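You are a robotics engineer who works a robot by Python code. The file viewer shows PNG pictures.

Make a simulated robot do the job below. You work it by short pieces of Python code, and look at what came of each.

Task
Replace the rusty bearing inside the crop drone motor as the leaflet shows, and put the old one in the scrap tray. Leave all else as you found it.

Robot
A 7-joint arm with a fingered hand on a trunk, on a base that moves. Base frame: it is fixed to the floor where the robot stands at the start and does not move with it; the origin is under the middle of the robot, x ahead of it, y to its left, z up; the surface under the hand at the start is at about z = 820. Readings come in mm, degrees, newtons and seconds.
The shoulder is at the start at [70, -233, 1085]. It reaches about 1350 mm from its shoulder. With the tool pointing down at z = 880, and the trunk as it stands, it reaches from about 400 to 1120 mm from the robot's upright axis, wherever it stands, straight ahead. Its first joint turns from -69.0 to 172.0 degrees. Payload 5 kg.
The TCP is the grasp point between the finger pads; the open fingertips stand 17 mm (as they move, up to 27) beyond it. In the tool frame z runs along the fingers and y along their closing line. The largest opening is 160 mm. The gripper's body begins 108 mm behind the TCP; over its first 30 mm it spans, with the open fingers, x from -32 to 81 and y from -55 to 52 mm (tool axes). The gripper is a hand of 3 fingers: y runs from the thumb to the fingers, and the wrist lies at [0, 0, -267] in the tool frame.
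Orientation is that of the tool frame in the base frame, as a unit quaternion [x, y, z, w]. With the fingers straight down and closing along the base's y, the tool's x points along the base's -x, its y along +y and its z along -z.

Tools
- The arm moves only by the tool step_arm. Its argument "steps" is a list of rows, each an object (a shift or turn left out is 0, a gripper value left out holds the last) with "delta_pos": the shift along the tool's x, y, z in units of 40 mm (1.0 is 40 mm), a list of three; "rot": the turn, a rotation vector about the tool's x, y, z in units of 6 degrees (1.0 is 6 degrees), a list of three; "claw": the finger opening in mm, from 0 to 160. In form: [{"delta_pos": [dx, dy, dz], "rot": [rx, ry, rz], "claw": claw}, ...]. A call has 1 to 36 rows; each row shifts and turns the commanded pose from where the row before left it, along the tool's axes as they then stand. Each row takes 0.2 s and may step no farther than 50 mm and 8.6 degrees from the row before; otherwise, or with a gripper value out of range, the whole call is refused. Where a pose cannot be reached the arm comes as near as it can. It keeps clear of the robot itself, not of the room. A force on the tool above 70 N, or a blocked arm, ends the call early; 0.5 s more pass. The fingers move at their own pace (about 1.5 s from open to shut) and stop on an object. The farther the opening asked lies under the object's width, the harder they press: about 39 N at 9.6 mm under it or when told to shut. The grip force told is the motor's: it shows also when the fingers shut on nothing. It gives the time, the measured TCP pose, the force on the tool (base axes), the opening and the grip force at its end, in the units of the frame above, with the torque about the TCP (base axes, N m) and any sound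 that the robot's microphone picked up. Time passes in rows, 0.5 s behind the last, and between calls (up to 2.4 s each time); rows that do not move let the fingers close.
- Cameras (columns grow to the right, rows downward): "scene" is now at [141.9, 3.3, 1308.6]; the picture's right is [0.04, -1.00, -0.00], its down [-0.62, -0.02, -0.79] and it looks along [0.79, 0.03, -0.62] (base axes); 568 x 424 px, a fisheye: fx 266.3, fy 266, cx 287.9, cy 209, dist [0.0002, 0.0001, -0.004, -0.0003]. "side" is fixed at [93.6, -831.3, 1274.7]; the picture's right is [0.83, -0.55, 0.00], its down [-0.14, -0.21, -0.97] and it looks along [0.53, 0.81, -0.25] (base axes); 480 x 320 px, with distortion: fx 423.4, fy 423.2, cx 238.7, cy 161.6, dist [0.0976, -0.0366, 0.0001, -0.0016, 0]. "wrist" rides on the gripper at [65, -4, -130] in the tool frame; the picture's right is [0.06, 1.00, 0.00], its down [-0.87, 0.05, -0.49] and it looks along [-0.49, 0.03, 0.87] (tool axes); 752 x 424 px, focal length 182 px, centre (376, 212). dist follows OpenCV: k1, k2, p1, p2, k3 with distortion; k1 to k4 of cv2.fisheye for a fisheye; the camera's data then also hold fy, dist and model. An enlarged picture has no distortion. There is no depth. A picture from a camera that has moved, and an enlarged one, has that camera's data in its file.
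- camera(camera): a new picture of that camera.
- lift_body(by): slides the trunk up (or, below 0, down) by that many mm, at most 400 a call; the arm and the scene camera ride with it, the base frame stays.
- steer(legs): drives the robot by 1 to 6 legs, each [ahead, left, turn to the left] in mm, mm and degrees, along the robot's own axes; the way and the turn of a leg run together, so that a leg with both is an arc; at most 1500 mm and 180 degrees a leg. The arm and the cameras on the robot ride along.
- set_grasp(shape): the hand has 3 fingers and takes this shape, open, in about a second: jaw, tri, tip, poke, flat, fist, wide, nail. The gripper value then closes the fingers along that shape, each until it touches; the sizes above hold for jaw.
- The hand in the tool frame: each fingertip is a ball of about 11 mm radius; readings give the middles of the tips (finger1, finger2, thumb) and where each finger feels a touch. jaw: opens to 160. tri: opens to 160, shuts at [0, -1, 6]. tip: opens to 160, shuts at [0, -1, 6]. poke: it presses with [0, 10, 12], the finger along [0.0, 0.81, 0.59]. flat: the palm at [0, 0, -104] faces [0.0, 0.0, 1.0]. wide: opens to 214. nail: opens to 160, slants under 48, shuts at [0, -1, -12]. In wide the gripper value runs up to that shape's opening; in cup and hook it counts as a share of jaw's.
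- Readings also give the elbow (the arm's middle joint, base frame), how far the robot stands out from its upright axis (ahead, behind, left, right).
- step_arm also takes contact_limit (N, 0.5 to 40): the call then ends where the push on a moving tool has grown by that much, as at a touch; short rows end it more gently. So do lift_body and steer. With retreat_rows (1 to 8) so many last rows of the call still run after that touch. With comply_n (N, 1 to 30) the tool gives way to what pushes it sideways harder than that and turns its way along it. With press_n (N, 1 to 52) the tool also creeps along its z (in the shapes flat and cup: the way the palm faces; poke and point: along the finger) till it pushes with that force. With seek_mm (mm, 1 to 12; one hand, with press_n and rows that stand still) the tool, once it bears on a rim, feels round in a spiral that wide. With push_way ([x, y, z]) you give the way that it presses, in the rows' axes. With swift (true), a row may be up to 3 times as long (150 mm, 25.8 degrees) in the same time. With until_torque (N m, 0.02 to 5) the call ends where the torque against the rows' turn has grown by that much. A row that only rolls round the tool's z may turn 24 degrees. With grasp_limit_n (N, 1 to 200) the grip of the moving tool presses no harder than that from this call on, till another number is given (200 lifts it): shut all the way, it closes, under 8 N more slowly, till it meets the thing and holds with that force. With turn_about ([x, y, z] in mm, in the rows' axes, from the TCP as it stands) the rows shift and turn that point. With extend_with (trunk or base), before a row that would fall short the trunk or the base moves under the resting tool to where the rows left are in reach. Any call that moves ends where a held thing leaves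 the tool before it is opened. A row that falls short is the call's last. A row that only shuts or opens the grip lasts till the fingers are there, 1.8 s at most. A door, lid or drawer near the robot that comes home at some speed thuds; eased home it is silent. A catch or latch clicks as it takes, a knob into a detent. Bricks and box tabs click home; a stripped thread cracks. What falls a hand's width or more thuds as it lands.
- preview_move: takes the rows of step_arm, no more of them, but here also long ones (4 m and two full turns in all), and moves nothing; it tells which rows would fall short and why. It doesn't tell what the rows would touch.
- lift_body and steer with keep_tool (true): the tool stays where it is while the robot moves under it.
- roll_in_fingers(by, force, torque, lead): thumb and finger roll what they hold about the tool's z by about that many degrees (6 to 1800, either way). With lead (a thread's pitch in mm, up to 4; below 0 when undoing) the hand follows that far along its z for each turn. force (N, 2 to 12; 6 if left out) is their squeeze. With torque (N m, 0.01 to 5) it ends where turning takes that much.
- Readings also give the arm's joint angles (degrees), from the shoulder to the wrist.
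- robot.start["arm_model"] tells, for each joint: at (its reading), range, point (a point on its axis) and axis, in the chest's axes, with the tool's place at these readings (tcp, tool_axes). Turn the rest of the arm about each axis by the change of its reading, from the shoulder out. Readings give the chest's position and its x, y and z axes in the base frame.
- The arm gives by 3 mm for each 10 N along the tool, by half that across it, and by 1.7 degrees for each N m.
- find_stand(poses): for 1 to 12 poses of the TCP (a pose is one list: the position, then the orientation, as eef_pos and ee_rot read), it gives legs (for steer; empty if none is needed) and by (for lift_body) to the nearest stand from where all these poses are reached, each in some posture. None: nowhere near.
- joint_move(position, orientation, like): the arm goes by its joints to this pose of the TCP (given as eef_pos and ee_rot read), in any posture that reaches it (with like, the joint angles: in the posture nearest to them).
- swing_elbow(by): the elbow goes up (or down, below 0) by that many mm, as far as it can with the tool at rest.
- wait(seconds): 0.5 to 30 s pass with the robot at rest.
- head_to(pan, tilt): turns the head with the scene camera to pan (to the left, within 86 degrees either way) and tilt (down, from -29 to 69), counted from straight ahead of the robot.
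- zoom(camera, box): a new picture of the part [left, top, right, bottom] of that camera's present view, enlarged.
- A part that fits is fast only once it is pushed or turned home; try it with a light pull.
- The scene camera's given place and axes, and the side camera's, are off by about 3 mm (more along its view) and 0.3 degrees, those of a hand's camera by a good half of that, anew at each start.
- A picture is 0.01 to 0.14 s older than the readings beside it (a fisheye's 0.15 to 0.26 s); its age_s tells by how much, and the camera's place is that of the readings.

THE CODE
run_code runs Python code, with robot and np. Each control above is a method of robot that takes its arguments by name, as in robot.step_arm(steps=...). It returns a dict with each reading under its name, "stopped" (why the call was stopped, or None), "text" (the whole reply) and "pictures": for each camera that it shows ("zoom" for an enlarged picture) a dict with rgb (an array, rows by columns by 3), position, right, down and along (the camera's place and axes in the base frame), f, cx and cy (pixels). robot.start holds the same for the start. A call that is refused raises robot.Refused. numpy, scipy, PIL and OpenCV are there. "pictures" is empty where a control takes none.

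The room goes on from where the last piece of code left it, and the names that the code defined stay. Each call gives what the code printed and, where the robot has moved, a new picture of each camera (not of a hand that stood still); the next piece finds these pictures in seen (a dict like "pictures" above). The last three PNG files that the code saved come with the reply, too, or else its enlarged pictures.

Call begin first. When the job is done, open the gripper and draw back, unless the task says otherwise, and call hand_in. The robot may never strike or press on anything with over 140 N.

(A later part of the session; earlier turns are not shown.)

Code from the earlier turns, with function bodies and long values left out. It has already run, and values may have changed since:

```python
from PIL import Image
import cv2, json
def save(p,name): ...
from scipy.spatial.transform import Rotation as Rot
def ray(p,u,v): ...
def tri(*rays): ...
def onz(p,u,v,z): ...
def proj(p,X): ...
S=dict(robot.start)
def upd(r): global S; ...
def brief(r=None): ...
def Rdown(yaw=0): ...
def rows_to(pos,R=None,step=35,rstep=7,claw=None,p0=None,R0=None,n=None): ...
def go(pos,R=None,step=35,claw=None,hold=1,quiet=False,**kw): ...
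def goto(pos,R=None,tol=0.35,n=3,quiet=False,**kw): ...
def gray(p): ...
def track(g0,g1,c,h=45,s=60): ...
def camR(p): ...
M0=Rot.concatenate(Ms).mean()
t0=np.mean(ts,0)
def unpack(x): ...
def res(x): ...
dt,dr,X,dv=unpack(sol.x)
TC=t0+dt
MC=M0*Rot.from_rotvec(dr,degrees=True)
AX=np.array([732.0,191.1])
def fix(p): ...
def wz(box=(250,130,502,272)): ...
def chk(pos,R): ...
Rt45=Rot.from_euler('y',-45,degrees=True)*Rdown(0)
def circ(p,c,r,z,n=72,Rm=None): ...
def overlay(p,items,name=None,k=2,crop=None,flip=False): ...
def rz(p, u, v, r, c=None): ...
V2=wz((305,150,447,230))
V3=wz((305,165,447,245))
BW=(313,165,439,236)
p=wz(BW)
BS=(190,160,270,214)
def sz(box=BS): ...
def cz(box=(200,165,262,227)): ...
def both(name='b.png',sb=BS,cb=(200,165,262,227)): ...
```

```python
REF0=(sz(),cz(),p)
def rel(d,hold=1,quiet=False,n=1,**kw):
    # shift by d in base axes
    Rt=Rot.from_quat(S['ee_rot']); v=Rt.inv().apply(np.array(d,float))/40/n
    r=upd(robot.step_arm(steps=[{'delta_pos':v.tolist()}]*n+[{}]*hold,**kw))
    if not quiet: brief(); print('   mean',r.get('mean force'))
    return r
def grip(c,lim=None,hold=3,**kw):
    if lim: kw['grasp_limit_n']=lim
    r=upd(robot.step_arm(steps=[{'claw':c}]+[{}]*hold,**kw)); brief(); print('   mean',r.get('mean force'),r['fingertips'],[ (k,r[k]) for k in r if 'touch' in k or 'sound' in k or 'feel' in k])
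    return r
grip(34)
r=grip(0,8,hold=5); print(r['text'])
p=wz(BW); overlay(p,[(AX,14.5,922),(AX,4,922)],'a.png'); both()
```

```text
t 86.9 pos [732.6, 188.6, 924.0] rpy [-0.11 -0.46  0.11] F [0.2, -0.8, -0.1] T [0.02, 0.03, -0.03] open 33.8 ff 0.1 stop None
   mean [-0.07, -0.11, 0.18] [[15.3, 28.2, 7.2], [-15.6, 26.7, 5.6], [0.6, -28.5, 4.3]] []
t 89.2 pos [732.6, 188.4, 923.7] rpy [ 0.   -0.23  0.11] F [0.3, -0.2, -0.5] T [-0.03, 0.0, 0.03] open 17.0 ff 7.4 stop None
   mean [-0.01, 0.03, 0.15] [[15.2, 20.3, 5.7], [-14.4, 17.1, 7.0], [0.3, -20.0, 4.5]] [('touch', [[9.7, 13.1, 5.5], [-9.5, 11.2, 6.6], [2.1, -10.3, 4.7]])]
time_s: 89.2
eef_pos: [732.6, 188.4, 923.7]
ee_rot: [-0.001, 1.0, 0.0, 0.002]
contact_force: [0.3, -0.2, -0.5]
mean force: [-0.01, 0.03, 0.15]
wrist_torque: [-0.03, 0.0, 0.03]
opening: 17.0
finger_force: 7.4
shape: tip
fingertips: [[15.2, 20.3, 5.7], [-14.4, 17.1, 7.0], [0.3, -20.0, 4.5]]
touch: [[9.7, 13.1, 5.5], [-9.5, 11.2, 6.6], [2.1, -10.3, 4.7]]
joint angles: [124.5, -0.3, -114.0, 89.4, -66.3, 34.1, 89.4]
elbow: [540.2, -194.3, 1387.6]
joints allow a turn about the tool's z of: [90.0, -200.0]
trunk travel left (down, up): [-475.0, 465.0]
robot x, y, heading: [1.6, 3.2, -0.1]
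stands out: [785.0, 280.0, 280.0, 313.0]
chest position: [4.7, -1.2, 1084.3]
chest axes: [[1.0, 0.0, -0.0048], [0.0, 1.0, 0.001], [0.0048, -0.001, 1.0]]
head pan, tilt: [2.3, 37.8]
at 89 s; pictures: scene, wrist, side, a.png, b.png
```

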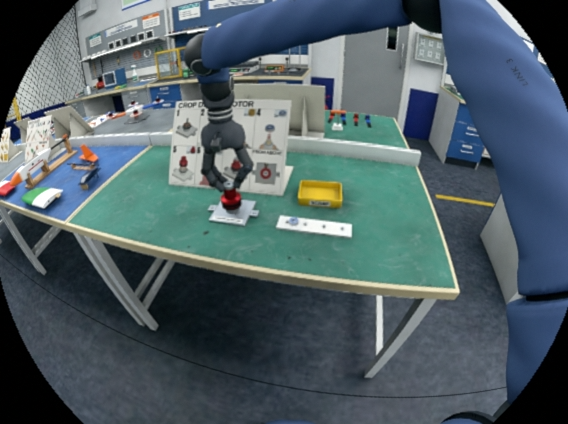

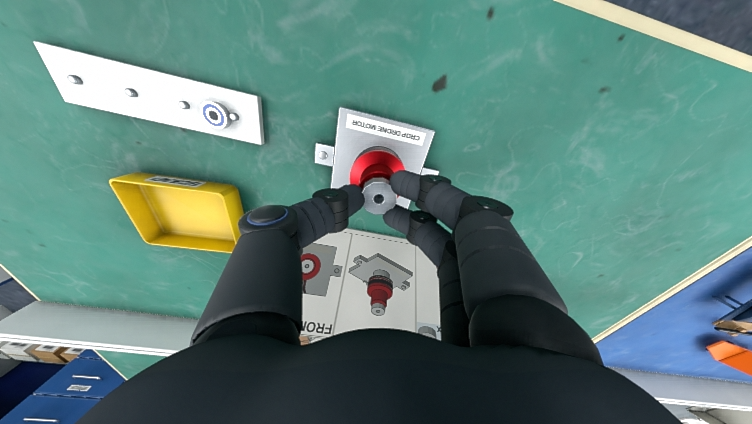

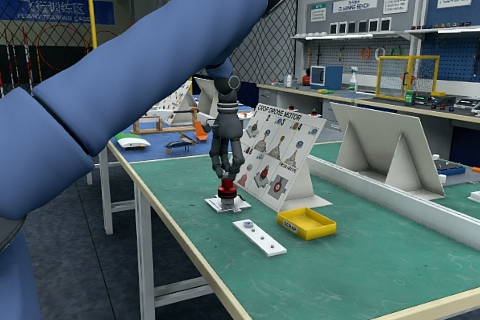

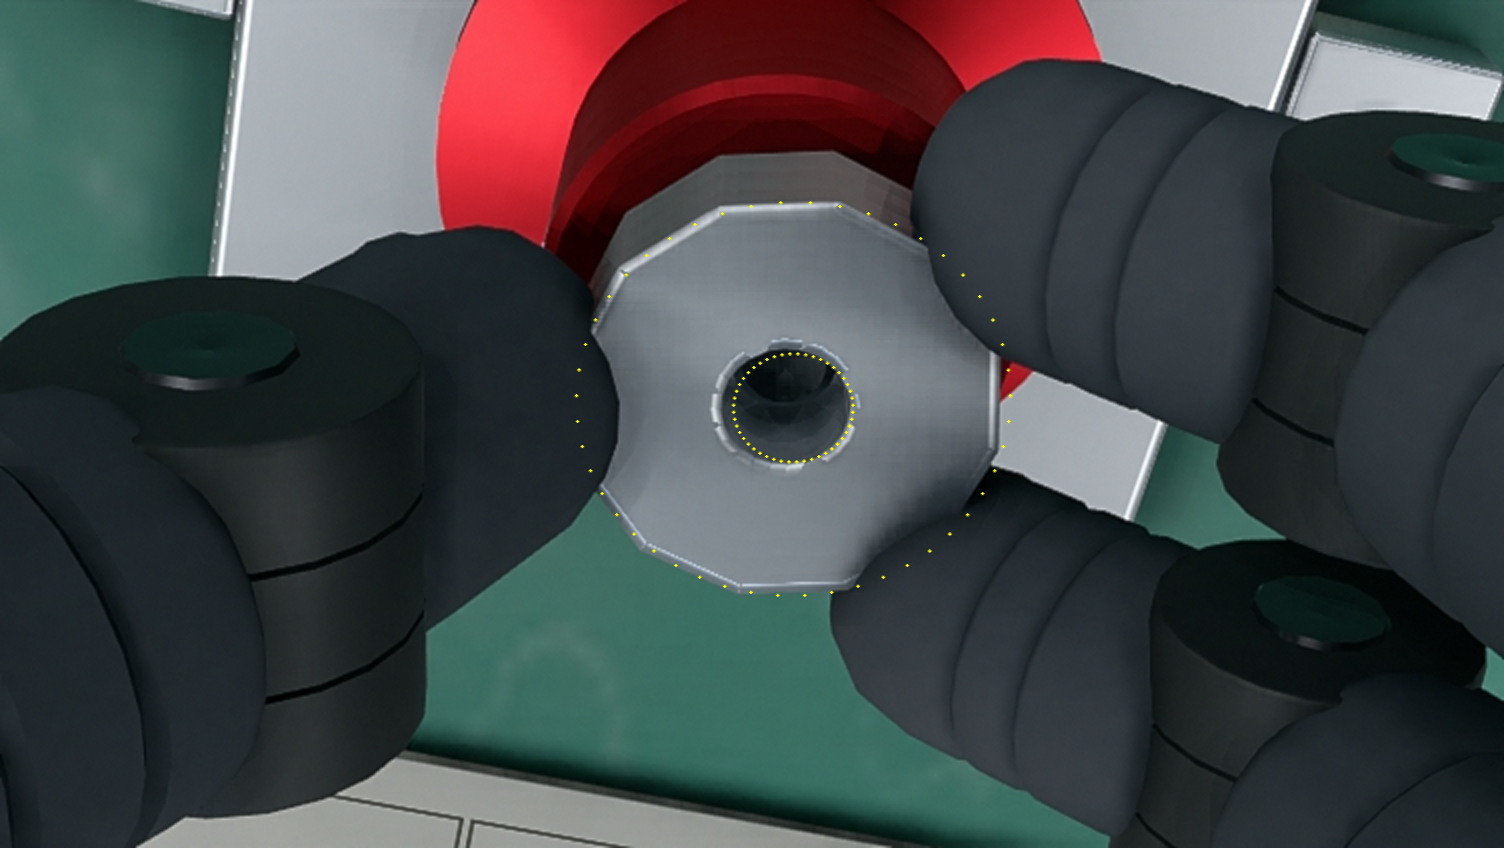

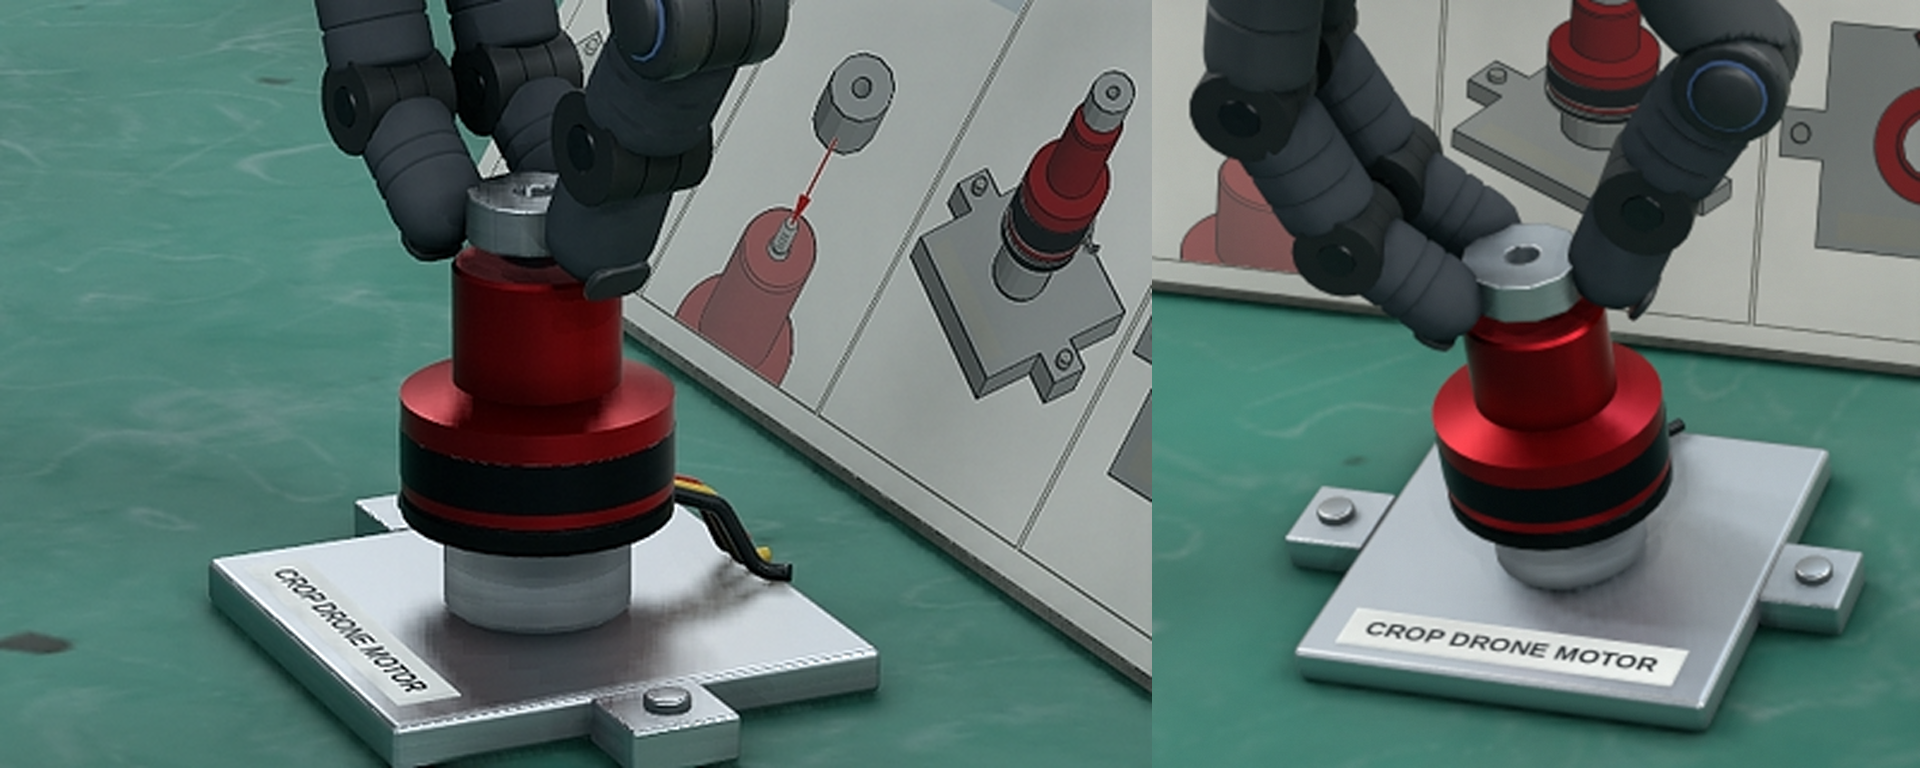

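```python
grip(0,15,hold=3)
for i in range(6):
    r=upd(robot.step_arm(steps=[{'rot':[0,0,-0.5]},{},{},{}],turn_about=[0.8,2.6,6])); brief(); print('  ',r.get('mean force'),r['fingertips'], [k for k in r if 'sound' in k or 'heard' in k])
print(r['text'])
p=wz(BW); overlay(p,[(AX,14.5,922),(AX,4,922)],'a.png')
```

```text
t 90.1 pos [732.7, 188.3, 923.5] rpy [ 0.   -0.23  0.11] F [0.7, -0.8, 0.5] T [0.02, -0.02, 0.03] open 16.9 ff 14.8 stop None
   mean [0.18, -0.68, -0.35] [[15.2, 20.3, 5.7], [-14.4, 17.1, 7.0], [0.3, -20.0, 4.5]] [('touch', [[9.8, 13.6, 6.1], [-9.4, 11.0, 8.4], [2.3, -10.7, 4.4]])]
t 91.0 pos [733.0, 188.4, 923.5] rpy [ 0.11 -0.23  3.09] F [-2.4, -1.1, -0.3] T [0.0, 0.03, -0.04] open 16.9 ff 14.8 stop None
   [-2.21, -1.0, -0.44] [[15.2, 20.3, 5.7], [-14.7, 15.5, 6.5], [0.3, -20.0, 4.5]] []
t 91.9 pos [735.0, 189.7, 923.7] rpy [-0.23  0.11  5.96] F [-2.5, -0.2, 0.1] T [0.05, 0.0, -0.08] open 16.7 ff 15.0 stop None
   [-2.52, -0.33, 0.2] [[15.2, 20.3, 5.7], [-14.7, 15.5, 6.5], [-1.3, -18.5, 5.1]] []
t 92.8 pos [735.3, 188.8, 924.1] rpy [0.23 0.   8.83] F [-0.1, 1.6, -1.0] T [0.18, 0.02, -0.06] open 15.5 ff 15.2 stop None
   [-1.29, 0.34, 0.03] [[15.6, 20.2, 5.8], [-14.7, 15.8, 5.3], [-0.2, -16.9, 3.5]] []
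t 93.8 pos [735.2, 188.9, 924.0] rpy [ 0.23 -0.34 12.17] F [-0.9, 1.9, 0.7] T [0.2, 0.03, -0.08] open 15.5 ff 14.8 stop None
   [-0.92, 0.9, -0.09] [[15.6, 20.2, 5.8], [-14.7, 15.8, 5.3], [-0.2, -16.9, 3.5]] []
t 94.6 pos [735.1, 188.9, 924.2] rpy [ 0.46 -0.34 14.95] F [-0.9, 0.4, 0.3] T [0.18, 0.03, -0.1] open 15.6 ff 15.0 stop None
   [-1.1, 0.6, -0.36] [[15.6, 20.2, 5.8], [-14.7, 15.8, 5.3], [-0.2, -16.9, 3.5]] []
t 95.5 pos [735.2, 189.0, 924.1] rpy [ 0.35 -0.23 18.06] F [-1.0, 0.5, 0.4] T [0.2, -0.02, -0.13] open 15.8 ff 14.3 stop None
   [-2.03, -0.05, 0.2] [[15.6, 20.2, 5.8], [-14.6, 15.8, 5.3], [0.6, -18.3, 4.5]] []
time_s: 95.5
eef_pos: [735.2, 189.0, 924.1]
ee_rot: [-0.157, 0.988, 0.003, 0.002]
contact_force: [-1.0, 0.5, 0.4]
mean force: [-2.03, -0.05, 0.2]
wrist_torque: [0.2, -0.02, -0.13]
opening: 15.8
finger_force: 14.3
shape: tip
fingertips: [[15.6, 20.2, 5.8], [-14.6, 15.8, 5.3], [0.6, -18.3, 4.5]]
touch: [[8.7, 18.1, 17.5], [-9.1, 14.4, 17.4], [-1.1, -9.4, 3.8]]
joint angles: [126.0, -0.8, -116.4, 89.7, -63.0, 35.6, 72.7]
elbow: [534.7, -192.7, 1400.0]
joints allow a turn about the tool's z of: [100.0, -180.0]
trunk travel left (down, up): [-475.0, 465.0]
robot x, y, heading: [1.6, 3.2, -0.1]
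stands out: [787.0, 280.0, 280.0, 313.0]
chest position: [4.5, -1.2, 1084.8]
chest axes: [[1.0, 0.0, -0.0046], [0.0, 1.0, 0.001], [0.0046, -0.001, 1.0]]
head pan, tilt: [2.3, 37.8]
at 96 s; pictures: scene, wrist, side, a.png
```

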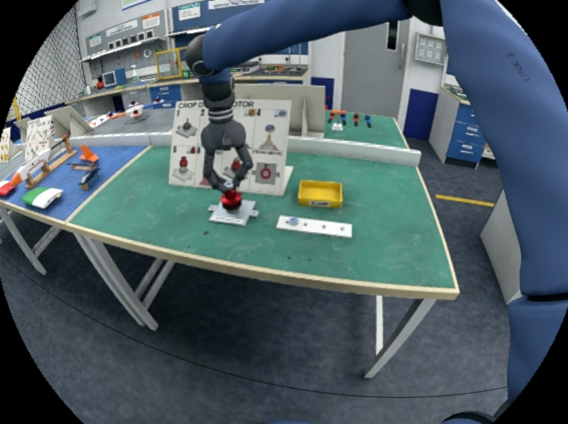

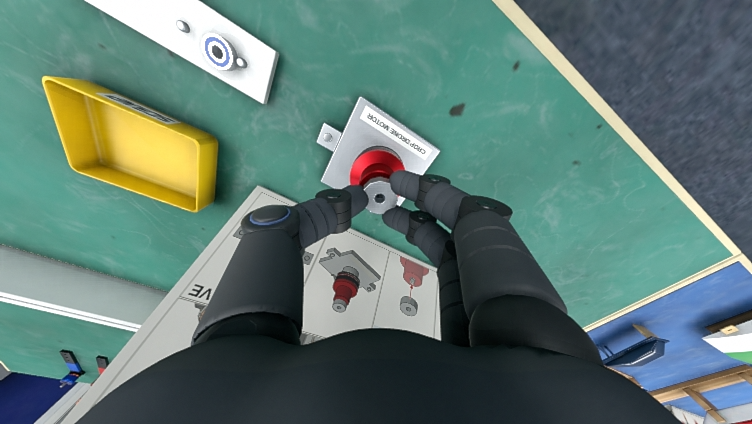

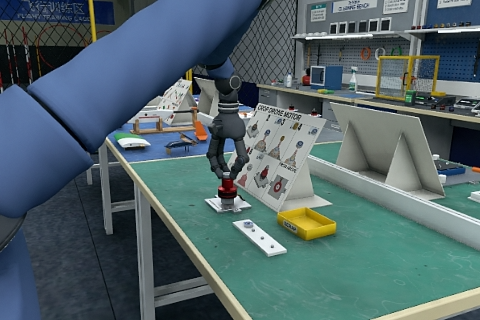

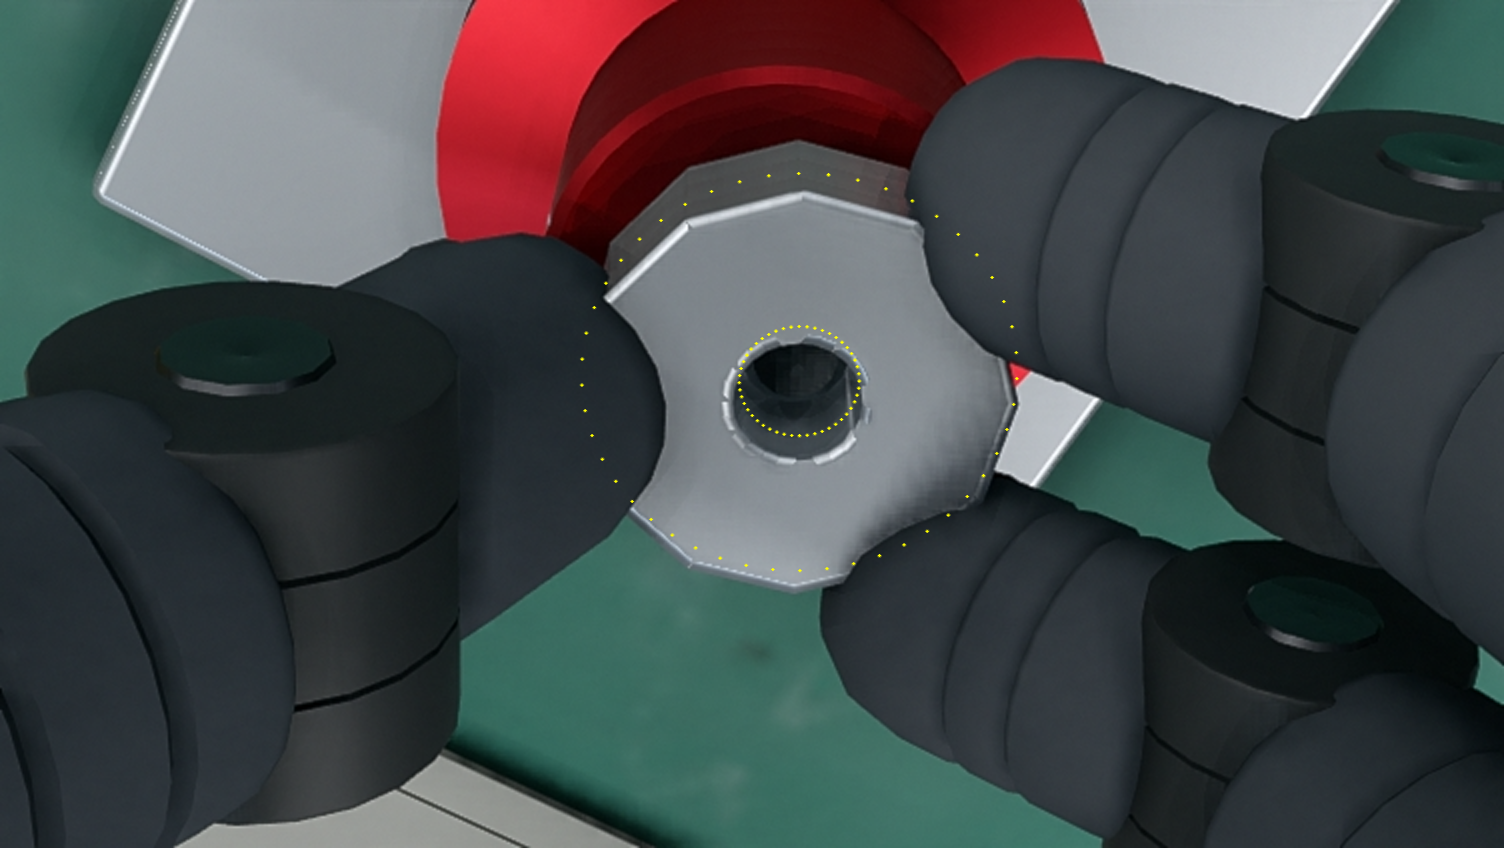

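```python
grip(30,hold=1)
def tool_pt(p,u,v,z):
    X=onz(p,u,v,z); return Rot.from_quat(p['S']['ee_rot']).inv().apply(X-np.array(p['S']['eef_pos'])),X
print(tool_pt(p,796/2,401/2,922))
upd(robot.step_arm(steps=[{'rot':[0,0,3],'delta_pos':[0.7/40,1.8/40,-1.5/40]},{},{}],turn_about=[0,0,0])); brief()
p=wz(BW); overlay(p,[(AX,14.5,922),(AX,4,922)],'a.png')
```

```text
t 96.7 pos [736.3, 189.9, 923.1] rpy [-0.12 -0.23 18.42] F [-0.3, -0.6, -0.5] T [-0.01, 0.01, -0.01] open 30.6 ff 0.2 stop None
   mean [-0.66, -0.18, -0.1] [[14.1, 26.3, 7.1], [-16.0, 25.3, 5.6], [0.1, -26.8, 4.6]] []
(array([0.91, 2.93, 2.11]), array([733.43, 191.52, 922.  ]))
Traceback (most recent call last):
  File "code20", line 5, in <module>
    upd(robot.step_arm(steps=[{'rot':[0,0,3],'delta_pos':[0.7/40,1.8/40,-1.5/40]},{},{}],turn_about=[0,0,0])); brief()
        ~~~~~~~~~~~~~~^^^^^^^^^^^^^^^^^^^^^^^^^^^^^^^^^^^^^^^^^^^^^^^^^^^^^^^^^^^^^^^^^^^^^^^^^^^^^^^^^^^^^^
Refused: row 1 steps farther than a row can; nothing moved
at 97 s; pictures: scene, wrist, side
```

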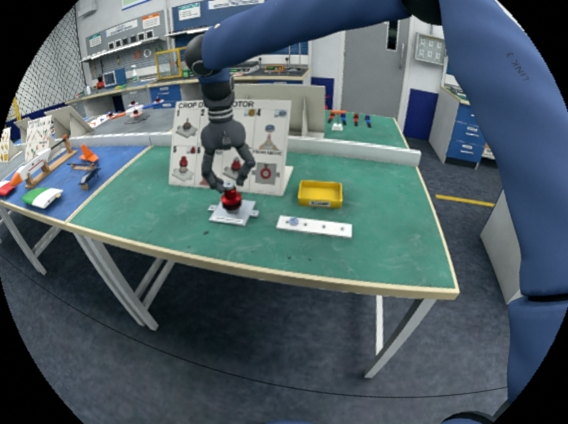

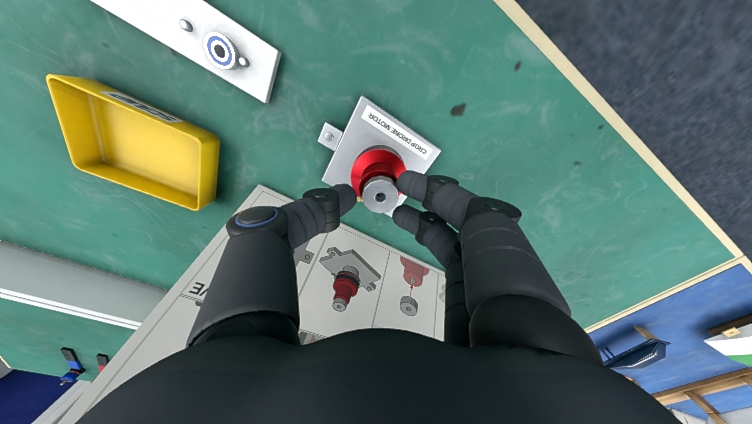

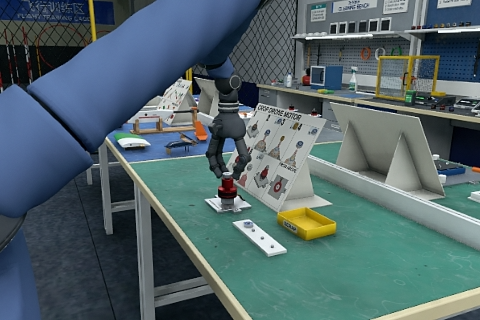

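```python
from scipy.ndimage import map_coordinates,gaussian_filter
from scipy.optimize import minimize
def projv(p,P):
    d=P-p['position']; z=d@p['along']
    return np.stack([p['cx']+p['f']*(d@p['right'])/z,p['cy']+p['f']*(d@p['down'])/z],-1)
def toolcam(p):
    # the same picture with its camera given in the tool frame
    q=dict(p); q['position']=TC.copy(); q['right'],q['down'],q['along']=MC.as_matrix().T; return q
def ringscore(g,p,c,r,z,sign,w=0.35,ang=None):
    a=np.linspace(0,2*np.pi,90,endpoint=False) if ang is None else np.radians(ang)
    u=np.stack([np.cos(a),np.sin(a),0*a],1); C=np.array([c[0],c[1],z])
    A=projv(p,C+u*(r+w)); B=projv(p,C+u*(r-w))
    d=map_coordinates(g,A[:,::-1].T,order=1,mode='nearest')-map_coordinates(g,B[:,::-1].T,order=1,mode='nearest')
    d=np.abs(d) if sign==0 else d*sign
    return np.mean(np.sign(d)*np.sqrt(np.abs(d)))
def fitring(p,c,rings,rng=4,g=None):
    g=gaussian_filter(gray(p) if g is None else g,1.0)
    f=lambda x:-sum(ringscore(g,p,x,*rr) for rr in rings)
    best=min(((f((c[0]+i,c[1]+j)),c[0]+i,c[1]+j) for i in np.arange(-rng,rng+.01,.4) for j in np.arange(-rng,rng+.01,.4)))
    s=minimize(f,best[1:],method='Nelder-Mead',options=dict(xatol=0.01,fatol=1e-3,initial_simplex=np.array(best[1:])+np.array([[0,0],[.3,0],[0,.3]])))
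    return s.x,-s.fun
def trel(d,rot=(0,0,0),n=1,hold=1,quiet=False,**kw):
    r=upd(robot.step_arm(steps=[{'delta_pos':[x/40/n for x in d],'rot':[x/6/n for x in rot]}]*n+[{}]*hold,**kw))
    if not quiet: brief(); print('   mean',r.get('mean force'))
    return r
trel([0.7,1.4,-1.5]); trel([0,0,0],(0,0,18),n=3,hold=2,turn_about=[0,1.5,0])
p=wz(BW); q=toolcam(p); zt=S['eef_pos'][2]-922
c,s=fitring(q,(0,1.5),[(4.4,zt,1)]); print(c,s,zt)
overlay(q,[(c,14.5,zt),(c,4.4,zt)],'a.png'); both()
```

```text
t 97.2 pos [734.0, 188.8, 924.5] rpy [-0.12 -0.23 18.42] F [-1.0, 0.0, 0.6] T [0.0, 0.05, 0.0] open 30.6 ff 0.0 stop None
   mean None
t 98.3 pos [733.7, 191.8, 925.0] rpy [ 0.11 -0.11  0.11] F [0.0, 0.2, 0.3] T [0.0, 0.0, 0.02] open 30.6 ff 0.1 stop None
   mean [-0.16, 0.07, -0.12]
[1.   1.67] 9.698810577392578 3.0
at 98 s; pictures: scene, wrist, side, a.png, b.png
```

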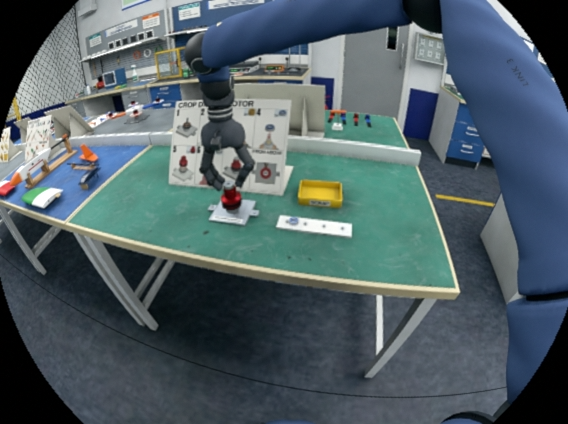

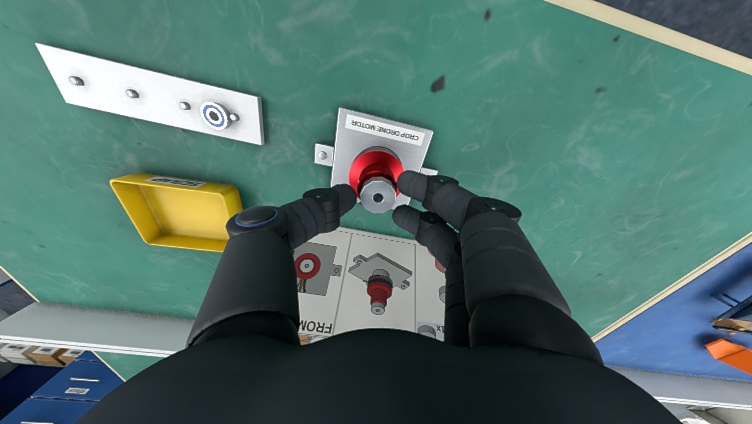

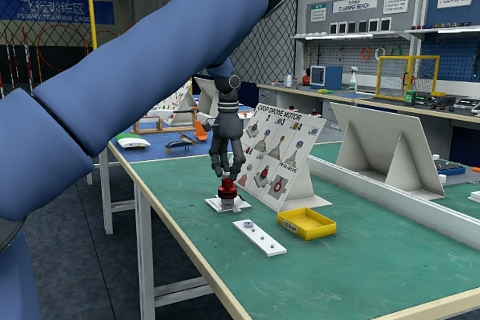

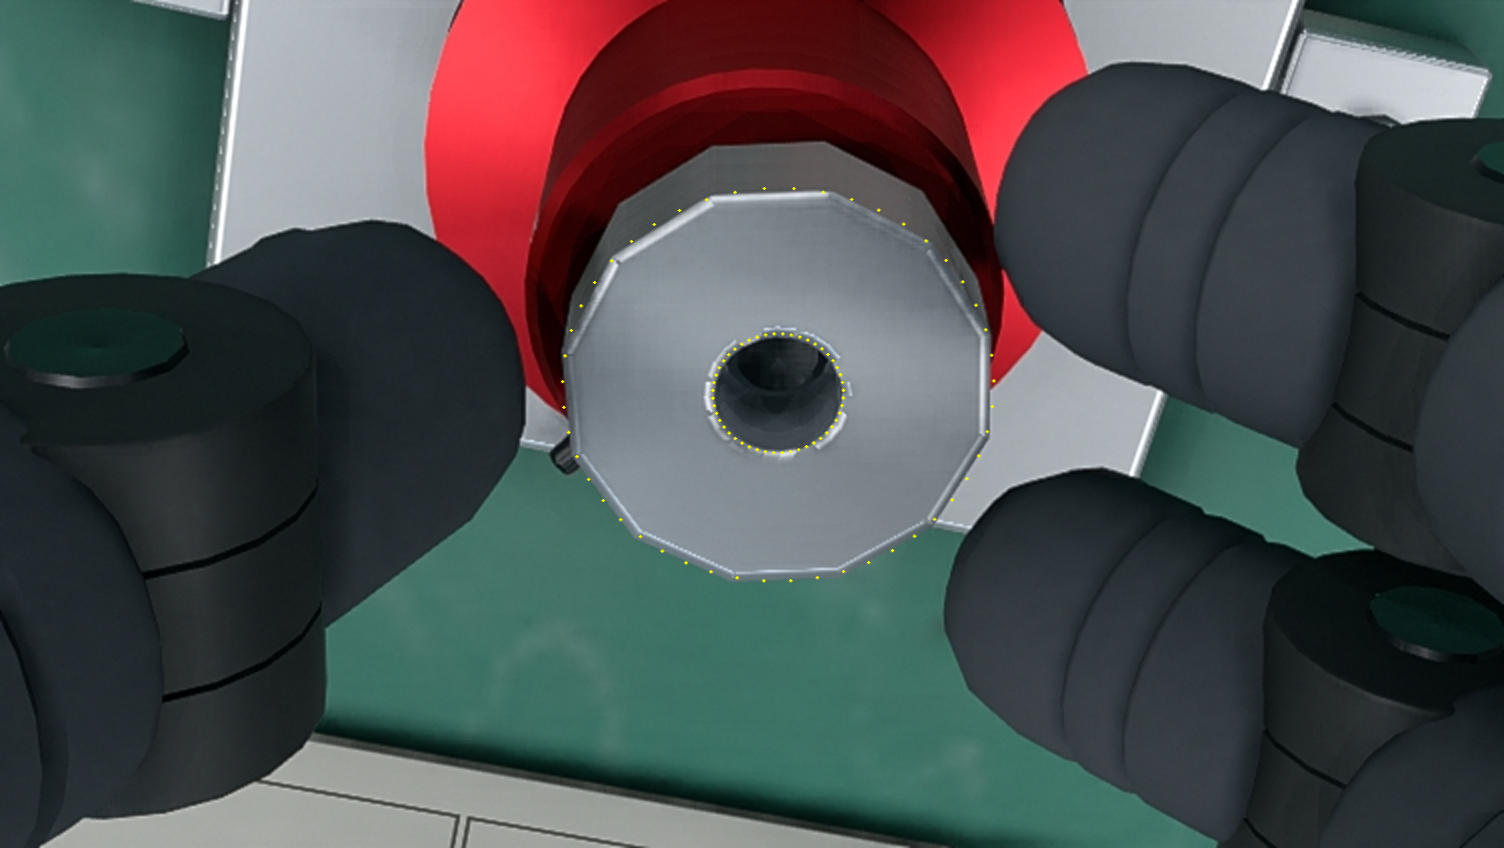

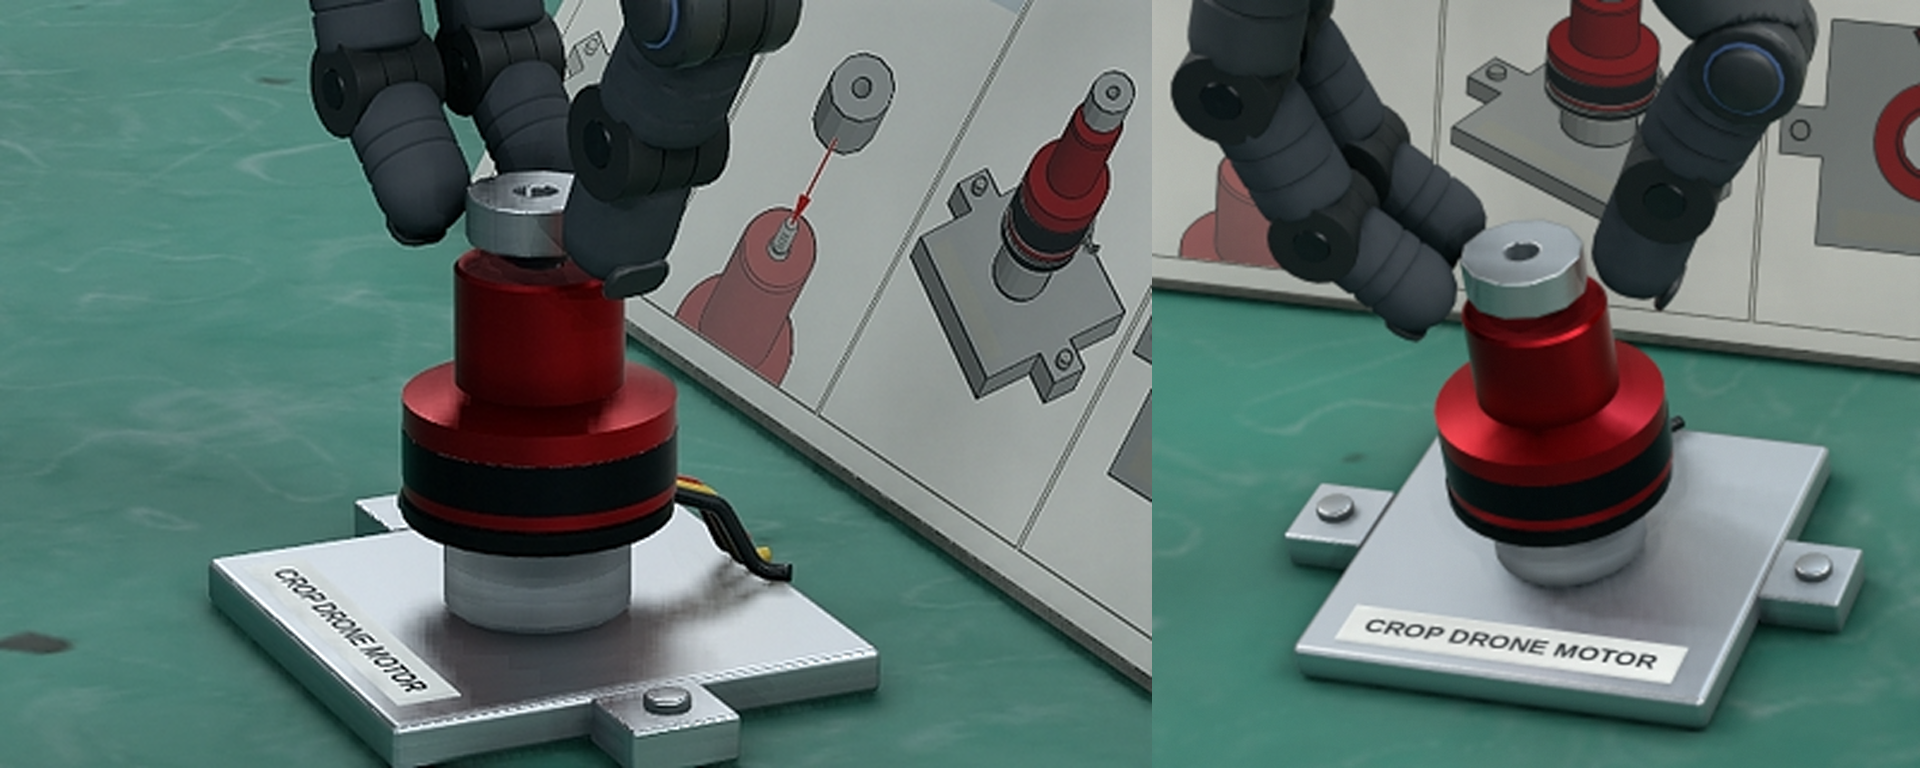

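```python
trel([1.0,0,0],hold=1)
grip(0,8,hold=2); grip(0,30,hold=3)
for i in range(6):
    r=upd(robot.step_arm(steps=[{'rot':[0,0,-0.5]},{},{}],turn_about=[0,1.8,6])); brief(); print('  ',r.get('mean force'),r.get('touch'))
    if abs(r['wrist_torque'][2])>0.6: break
p=wz(BW); overlay(p,[],'a.png')
```

```text
t 98.8 pos [733.8, 191.9, 924.7] rpy [ 0.11 -0.11  0.11] F [-0.3, -0.7, 0.0] T [0.0, -0.02, 0.0] open 30.6 ff 0.0 stop None
   mean None
t 100.3 pos [732.6, 189.0, 923.7] rpy [0.23 0.   0.11] F [0.0, -0.6, 0.9] T [0.04, 0.02, 0.05] open 16.4 ff 6.2 stop None
   mean [-0.01, -0.12, 0.55] [[15.1, 18.6, 7.0], [-14.4, 17.1, 6.2], [-0.8, -21.1, 4.0]] [('touch', [[9.6, 12.3, 7.3], [-10.4, 9.4, 5.8], [1.8, -12.2, 5.7]])]
t 101.3 pos [734.4, 188.9, 923.5] rpy [ 0.23 -0.11  0.23] F [1.4, -1.6, -0.5] T [0.03, 0.02, 0.07] open 16.0 ff 30.2 stop None
   mean [0.46, -1.4, 0.28] [[14.4, 18.3, 6.0], [-15.6, 15.0, 5.2], [-0.1, -19.5, 3.8]] [('touch', [[9.7, 12.1, 5.5], [-8.4, 9.9, 4.5], [1.5, -10.3, 4.5]])]
t 102.0 pos [734.4, 188.8, 923.4] rpy [ 0.11 -0.23  3.32] F [1.0, -0.6, -0.5] T [0.04, 0.0, -0.05] open 15.9 ff 29.7 stop None
   [1.48, -1.18, 0.25] [[9.4, 14.3, 6.5], [-9.8, 9.2, 5.0], [1.7, -11.6, 3.6]]
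t 102.7 pos [734.4, 188.8, 923.7] rpy [-0.11  0.    6.19] F [0.7, -0.5, 0.4] T [0.07, 0.03, -0.04] open 16.0 ff 29.9 stop None
   [0.96, -0.88, 0.24] [[9.2, 14.7, 8.5], [-10.8, 9.5, 4.9], [0.9, -11.8, 3.7]]
t 103.4 pos [734.6, 189.0, 923.7] rpy [ 0.11 -0.11  8.83] F [0.1, -2.6, 0.2] T [0.07, 0.02, -0.09] open 15.5 ff 29.2 stop None
   [0.34, -3.24, -0.1] [[8.7, 13.8, 9.5], [-9.9, 8.9, 5.4], [0.7, -11.3, 3.6]]
t 104.1 pos [734.7, 188.9, 923.8] rpy [ 0.23  0.   11.82] F [3.9, -0.7, -0.2] T [0.09, 0.05, -0.13] open 15.4 ff 29.7 stop None
   [3.47, -1.44, 0.13] [[9.2, 13.3, 10.1], [-9.3, 8.6, 4.9], [-0.2, -11.0, 4.0]]
t 104.8 pos [734.8, 189.3, 925.1] rpy [ 0.23 -0.23 14.82] F [4.1, 0.3, 0.2] T [0.09, 0.02, -0.26] open 15.5 ff 30.1 stop None
   [3.97, 0.03, -0.28] [[8.4, 13.5, 11.2], [-9.5, 8.9, 4.6], [-0.7, -10.0, 4.3]]
t 105.5 pos [735.1, 189.4, 925.2] rpy [-0.12 -0.12 17.49] F [4.9, 0.2, -0.7] T [0.11, 0.08, -0.29] open 15.4 ff 30.2 stop None
   [4.47, 0.51, -0.15] [[8.6, 14.0, 11.2], [-10.1, 9.1, 5.4], [-0.4, -9.7, 5.0]]
at 106 s; pictures: scene, wrist, side, a.png
```

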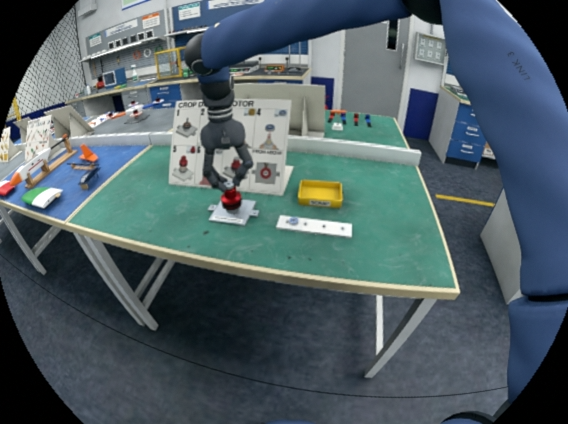

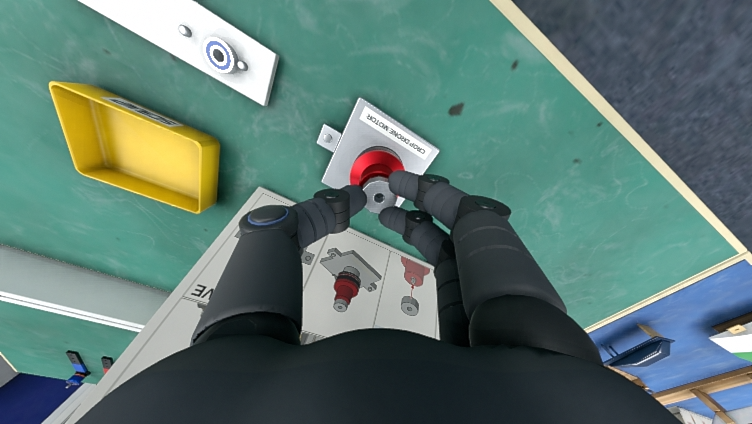

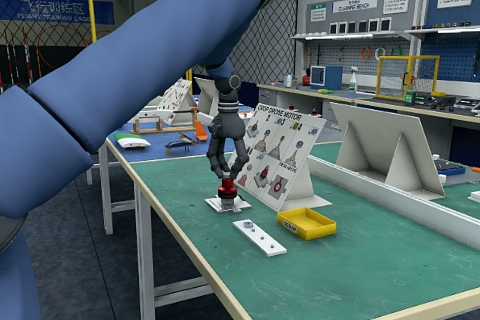

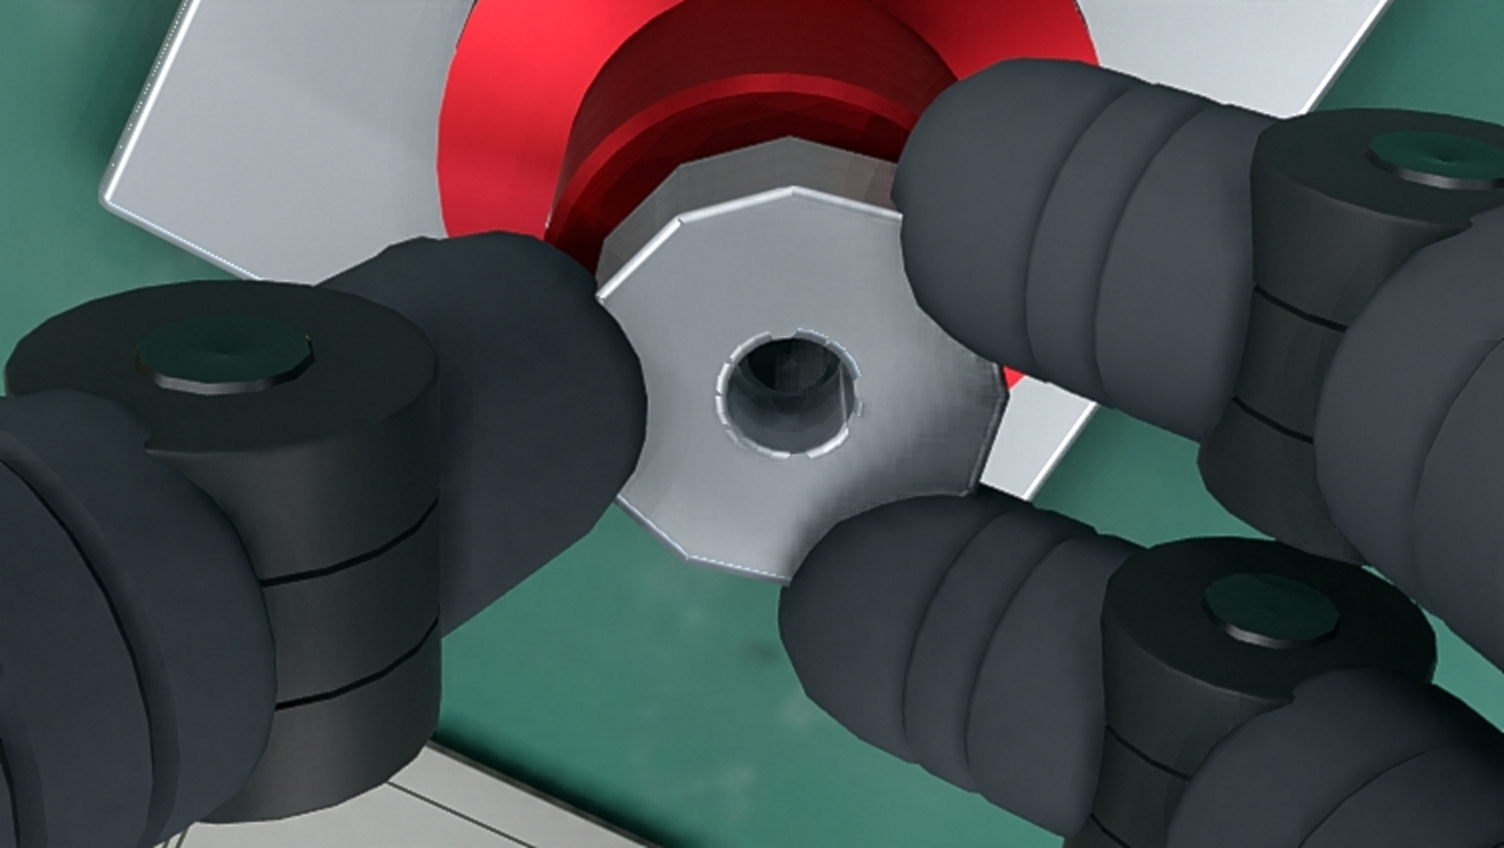

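```python
def nutangle(p,zt=None):
    q=toolcam(p); zt=(p['S']['eef_pos'][2]-922) if zt is None else zt
    c,s=fitring(q,(0,1.5),[(4.4,zt,1)],rng=3)
    g=gaussian_filter(gray(p),0.8); best=None
    for a0 in np.arange(0,30,0.5):
        sc=0
        for k in range(12):
            a=np.radians(a0+30*k); n=np.array([np.cos(a),np.sin(a),0]); t=np.array([-n[1],n[0],0])
            P=np.array([c[0],c[1],zt])+np.outer(np.linspace(-3,3,9),t)
            v=[map_coordinates(g,projv(q,P+n*rr)[:,::-1].T,order=1) for rr in (13.3,13.6,13.9,14.2,14.5)]
            sc+=np.abs(np.diff(np.mean(v,1))).max()
        if best is None or sc>best[0]: best=(sc,a0)
    yaw=(Rot.from_quat(p['S']['ee_rot'])*Rdown(0).inv()).as_rotvec(degrees=True)[2]
    return c,best[1],round((yaw-best[1])%30,1)
print(nutangle(REF0[2]),nutangle(p))
for i in range(5):
    r=upd(robot.step_arm(steps=[{'rot':[0,0,-0.5]},{},{}],turn_about=[0,1.8,6])); brief(); print('  ',r.get('mean force'),r.get('touch'))
    p=wz(BW); print('   nut',nutangle(p))
    if abs(r['wrist_torque'][2])>0.5: break
overlay(p,[],'a.png')
```

```text
(array([0.75, 2.22]), np.float64(24.5), np.float64(5.6)) (array([0.9 , 2.51]), np.float64(11.0), np.float64(6.5))
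t 106.3 pos [735.0, 189.0, 925.1] rpy [ 0.   -0.12 20.73] F [3.8, -1.9, -0.2] T [0.0, 0.01, -0.12] open 14.1 ff 29.6 stop None
   [3.9, -0.93, 0.06] [[10.7, 11.9, 5.9], [-10.9, 7.5, 3.5], [-0.5, -10.2, 3.8]]
   nut (array([0.61, 2.95]), np.float64(13.5), np.float64(7.2))
t 107.0 pos [734.9, 189.0, 925.2] rpy [ 0.12 -0.12 23.43] F [6.0, -0.3, -0.2] T [0.02, 0.03, -0.21] open 13.8 ff 30.0 stop None
   [6.79, -0.7, -0.01] [[11.4, 12.6, 6.0], [-10.9, 7.9, 3.7], [-1.7, -10.5, 3.8]]
   nut (array([0.37, 2.96]), np.float64(14.5), np.float64(8.9))
t 107.7 pos [735.0, 189.2, 925.2] rpy [-0.35 -0.12 26.49] F [4.7, -2.3, -0.1] T [-0.01, -0.01, -0.32] open 13.6 ff 30.9 stop None
   [4.72, -1.87, -0.15] [[11.3, 11.8, 6.0], [-11.2, 6.5, 3.2], [-1.0, -10.5, 3.8]]
   nut (array([0.44, 2.87]), np.float64(18.5), np.float64(8.0))
t 108.4 pos [735.0, 189.3, 925.1] rpy [-0.23 -0.12 29.55] F [6.5, -0.6, -0.3] T [0.02, -0.01, -0.32] open 13.6 ff 30.1 stop None
   [6.66, 0.08, 0.15] [[11.9, 12.0, 6.0], [-11.2, 7.2, 4.5], [-1.2, -11.4, 3.3]]
   nut (array([0.3 , 2.89]), np.float64(19.0), np.float64(10.5))
t 109.1 pos [735.2, 189.4, 925.2] rpy [ 0.   -0.23 32.41] F [6.3, -0.3, -0.2] T [0.01, -0.02, -0.26] open 13.5 ff 29.8 stop None
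   [5.55, -0.03, -0.13] [[11.9, 11.8, 6.3], [-11.6, 7.0, 3.5], [-1.3, -11.3, 3.4]]
   nut (array([0.29, 2.96]), np.float64(18.5), np.float64(13.9))
at 109 s; pictures: scene, wrist, side, a.png
```

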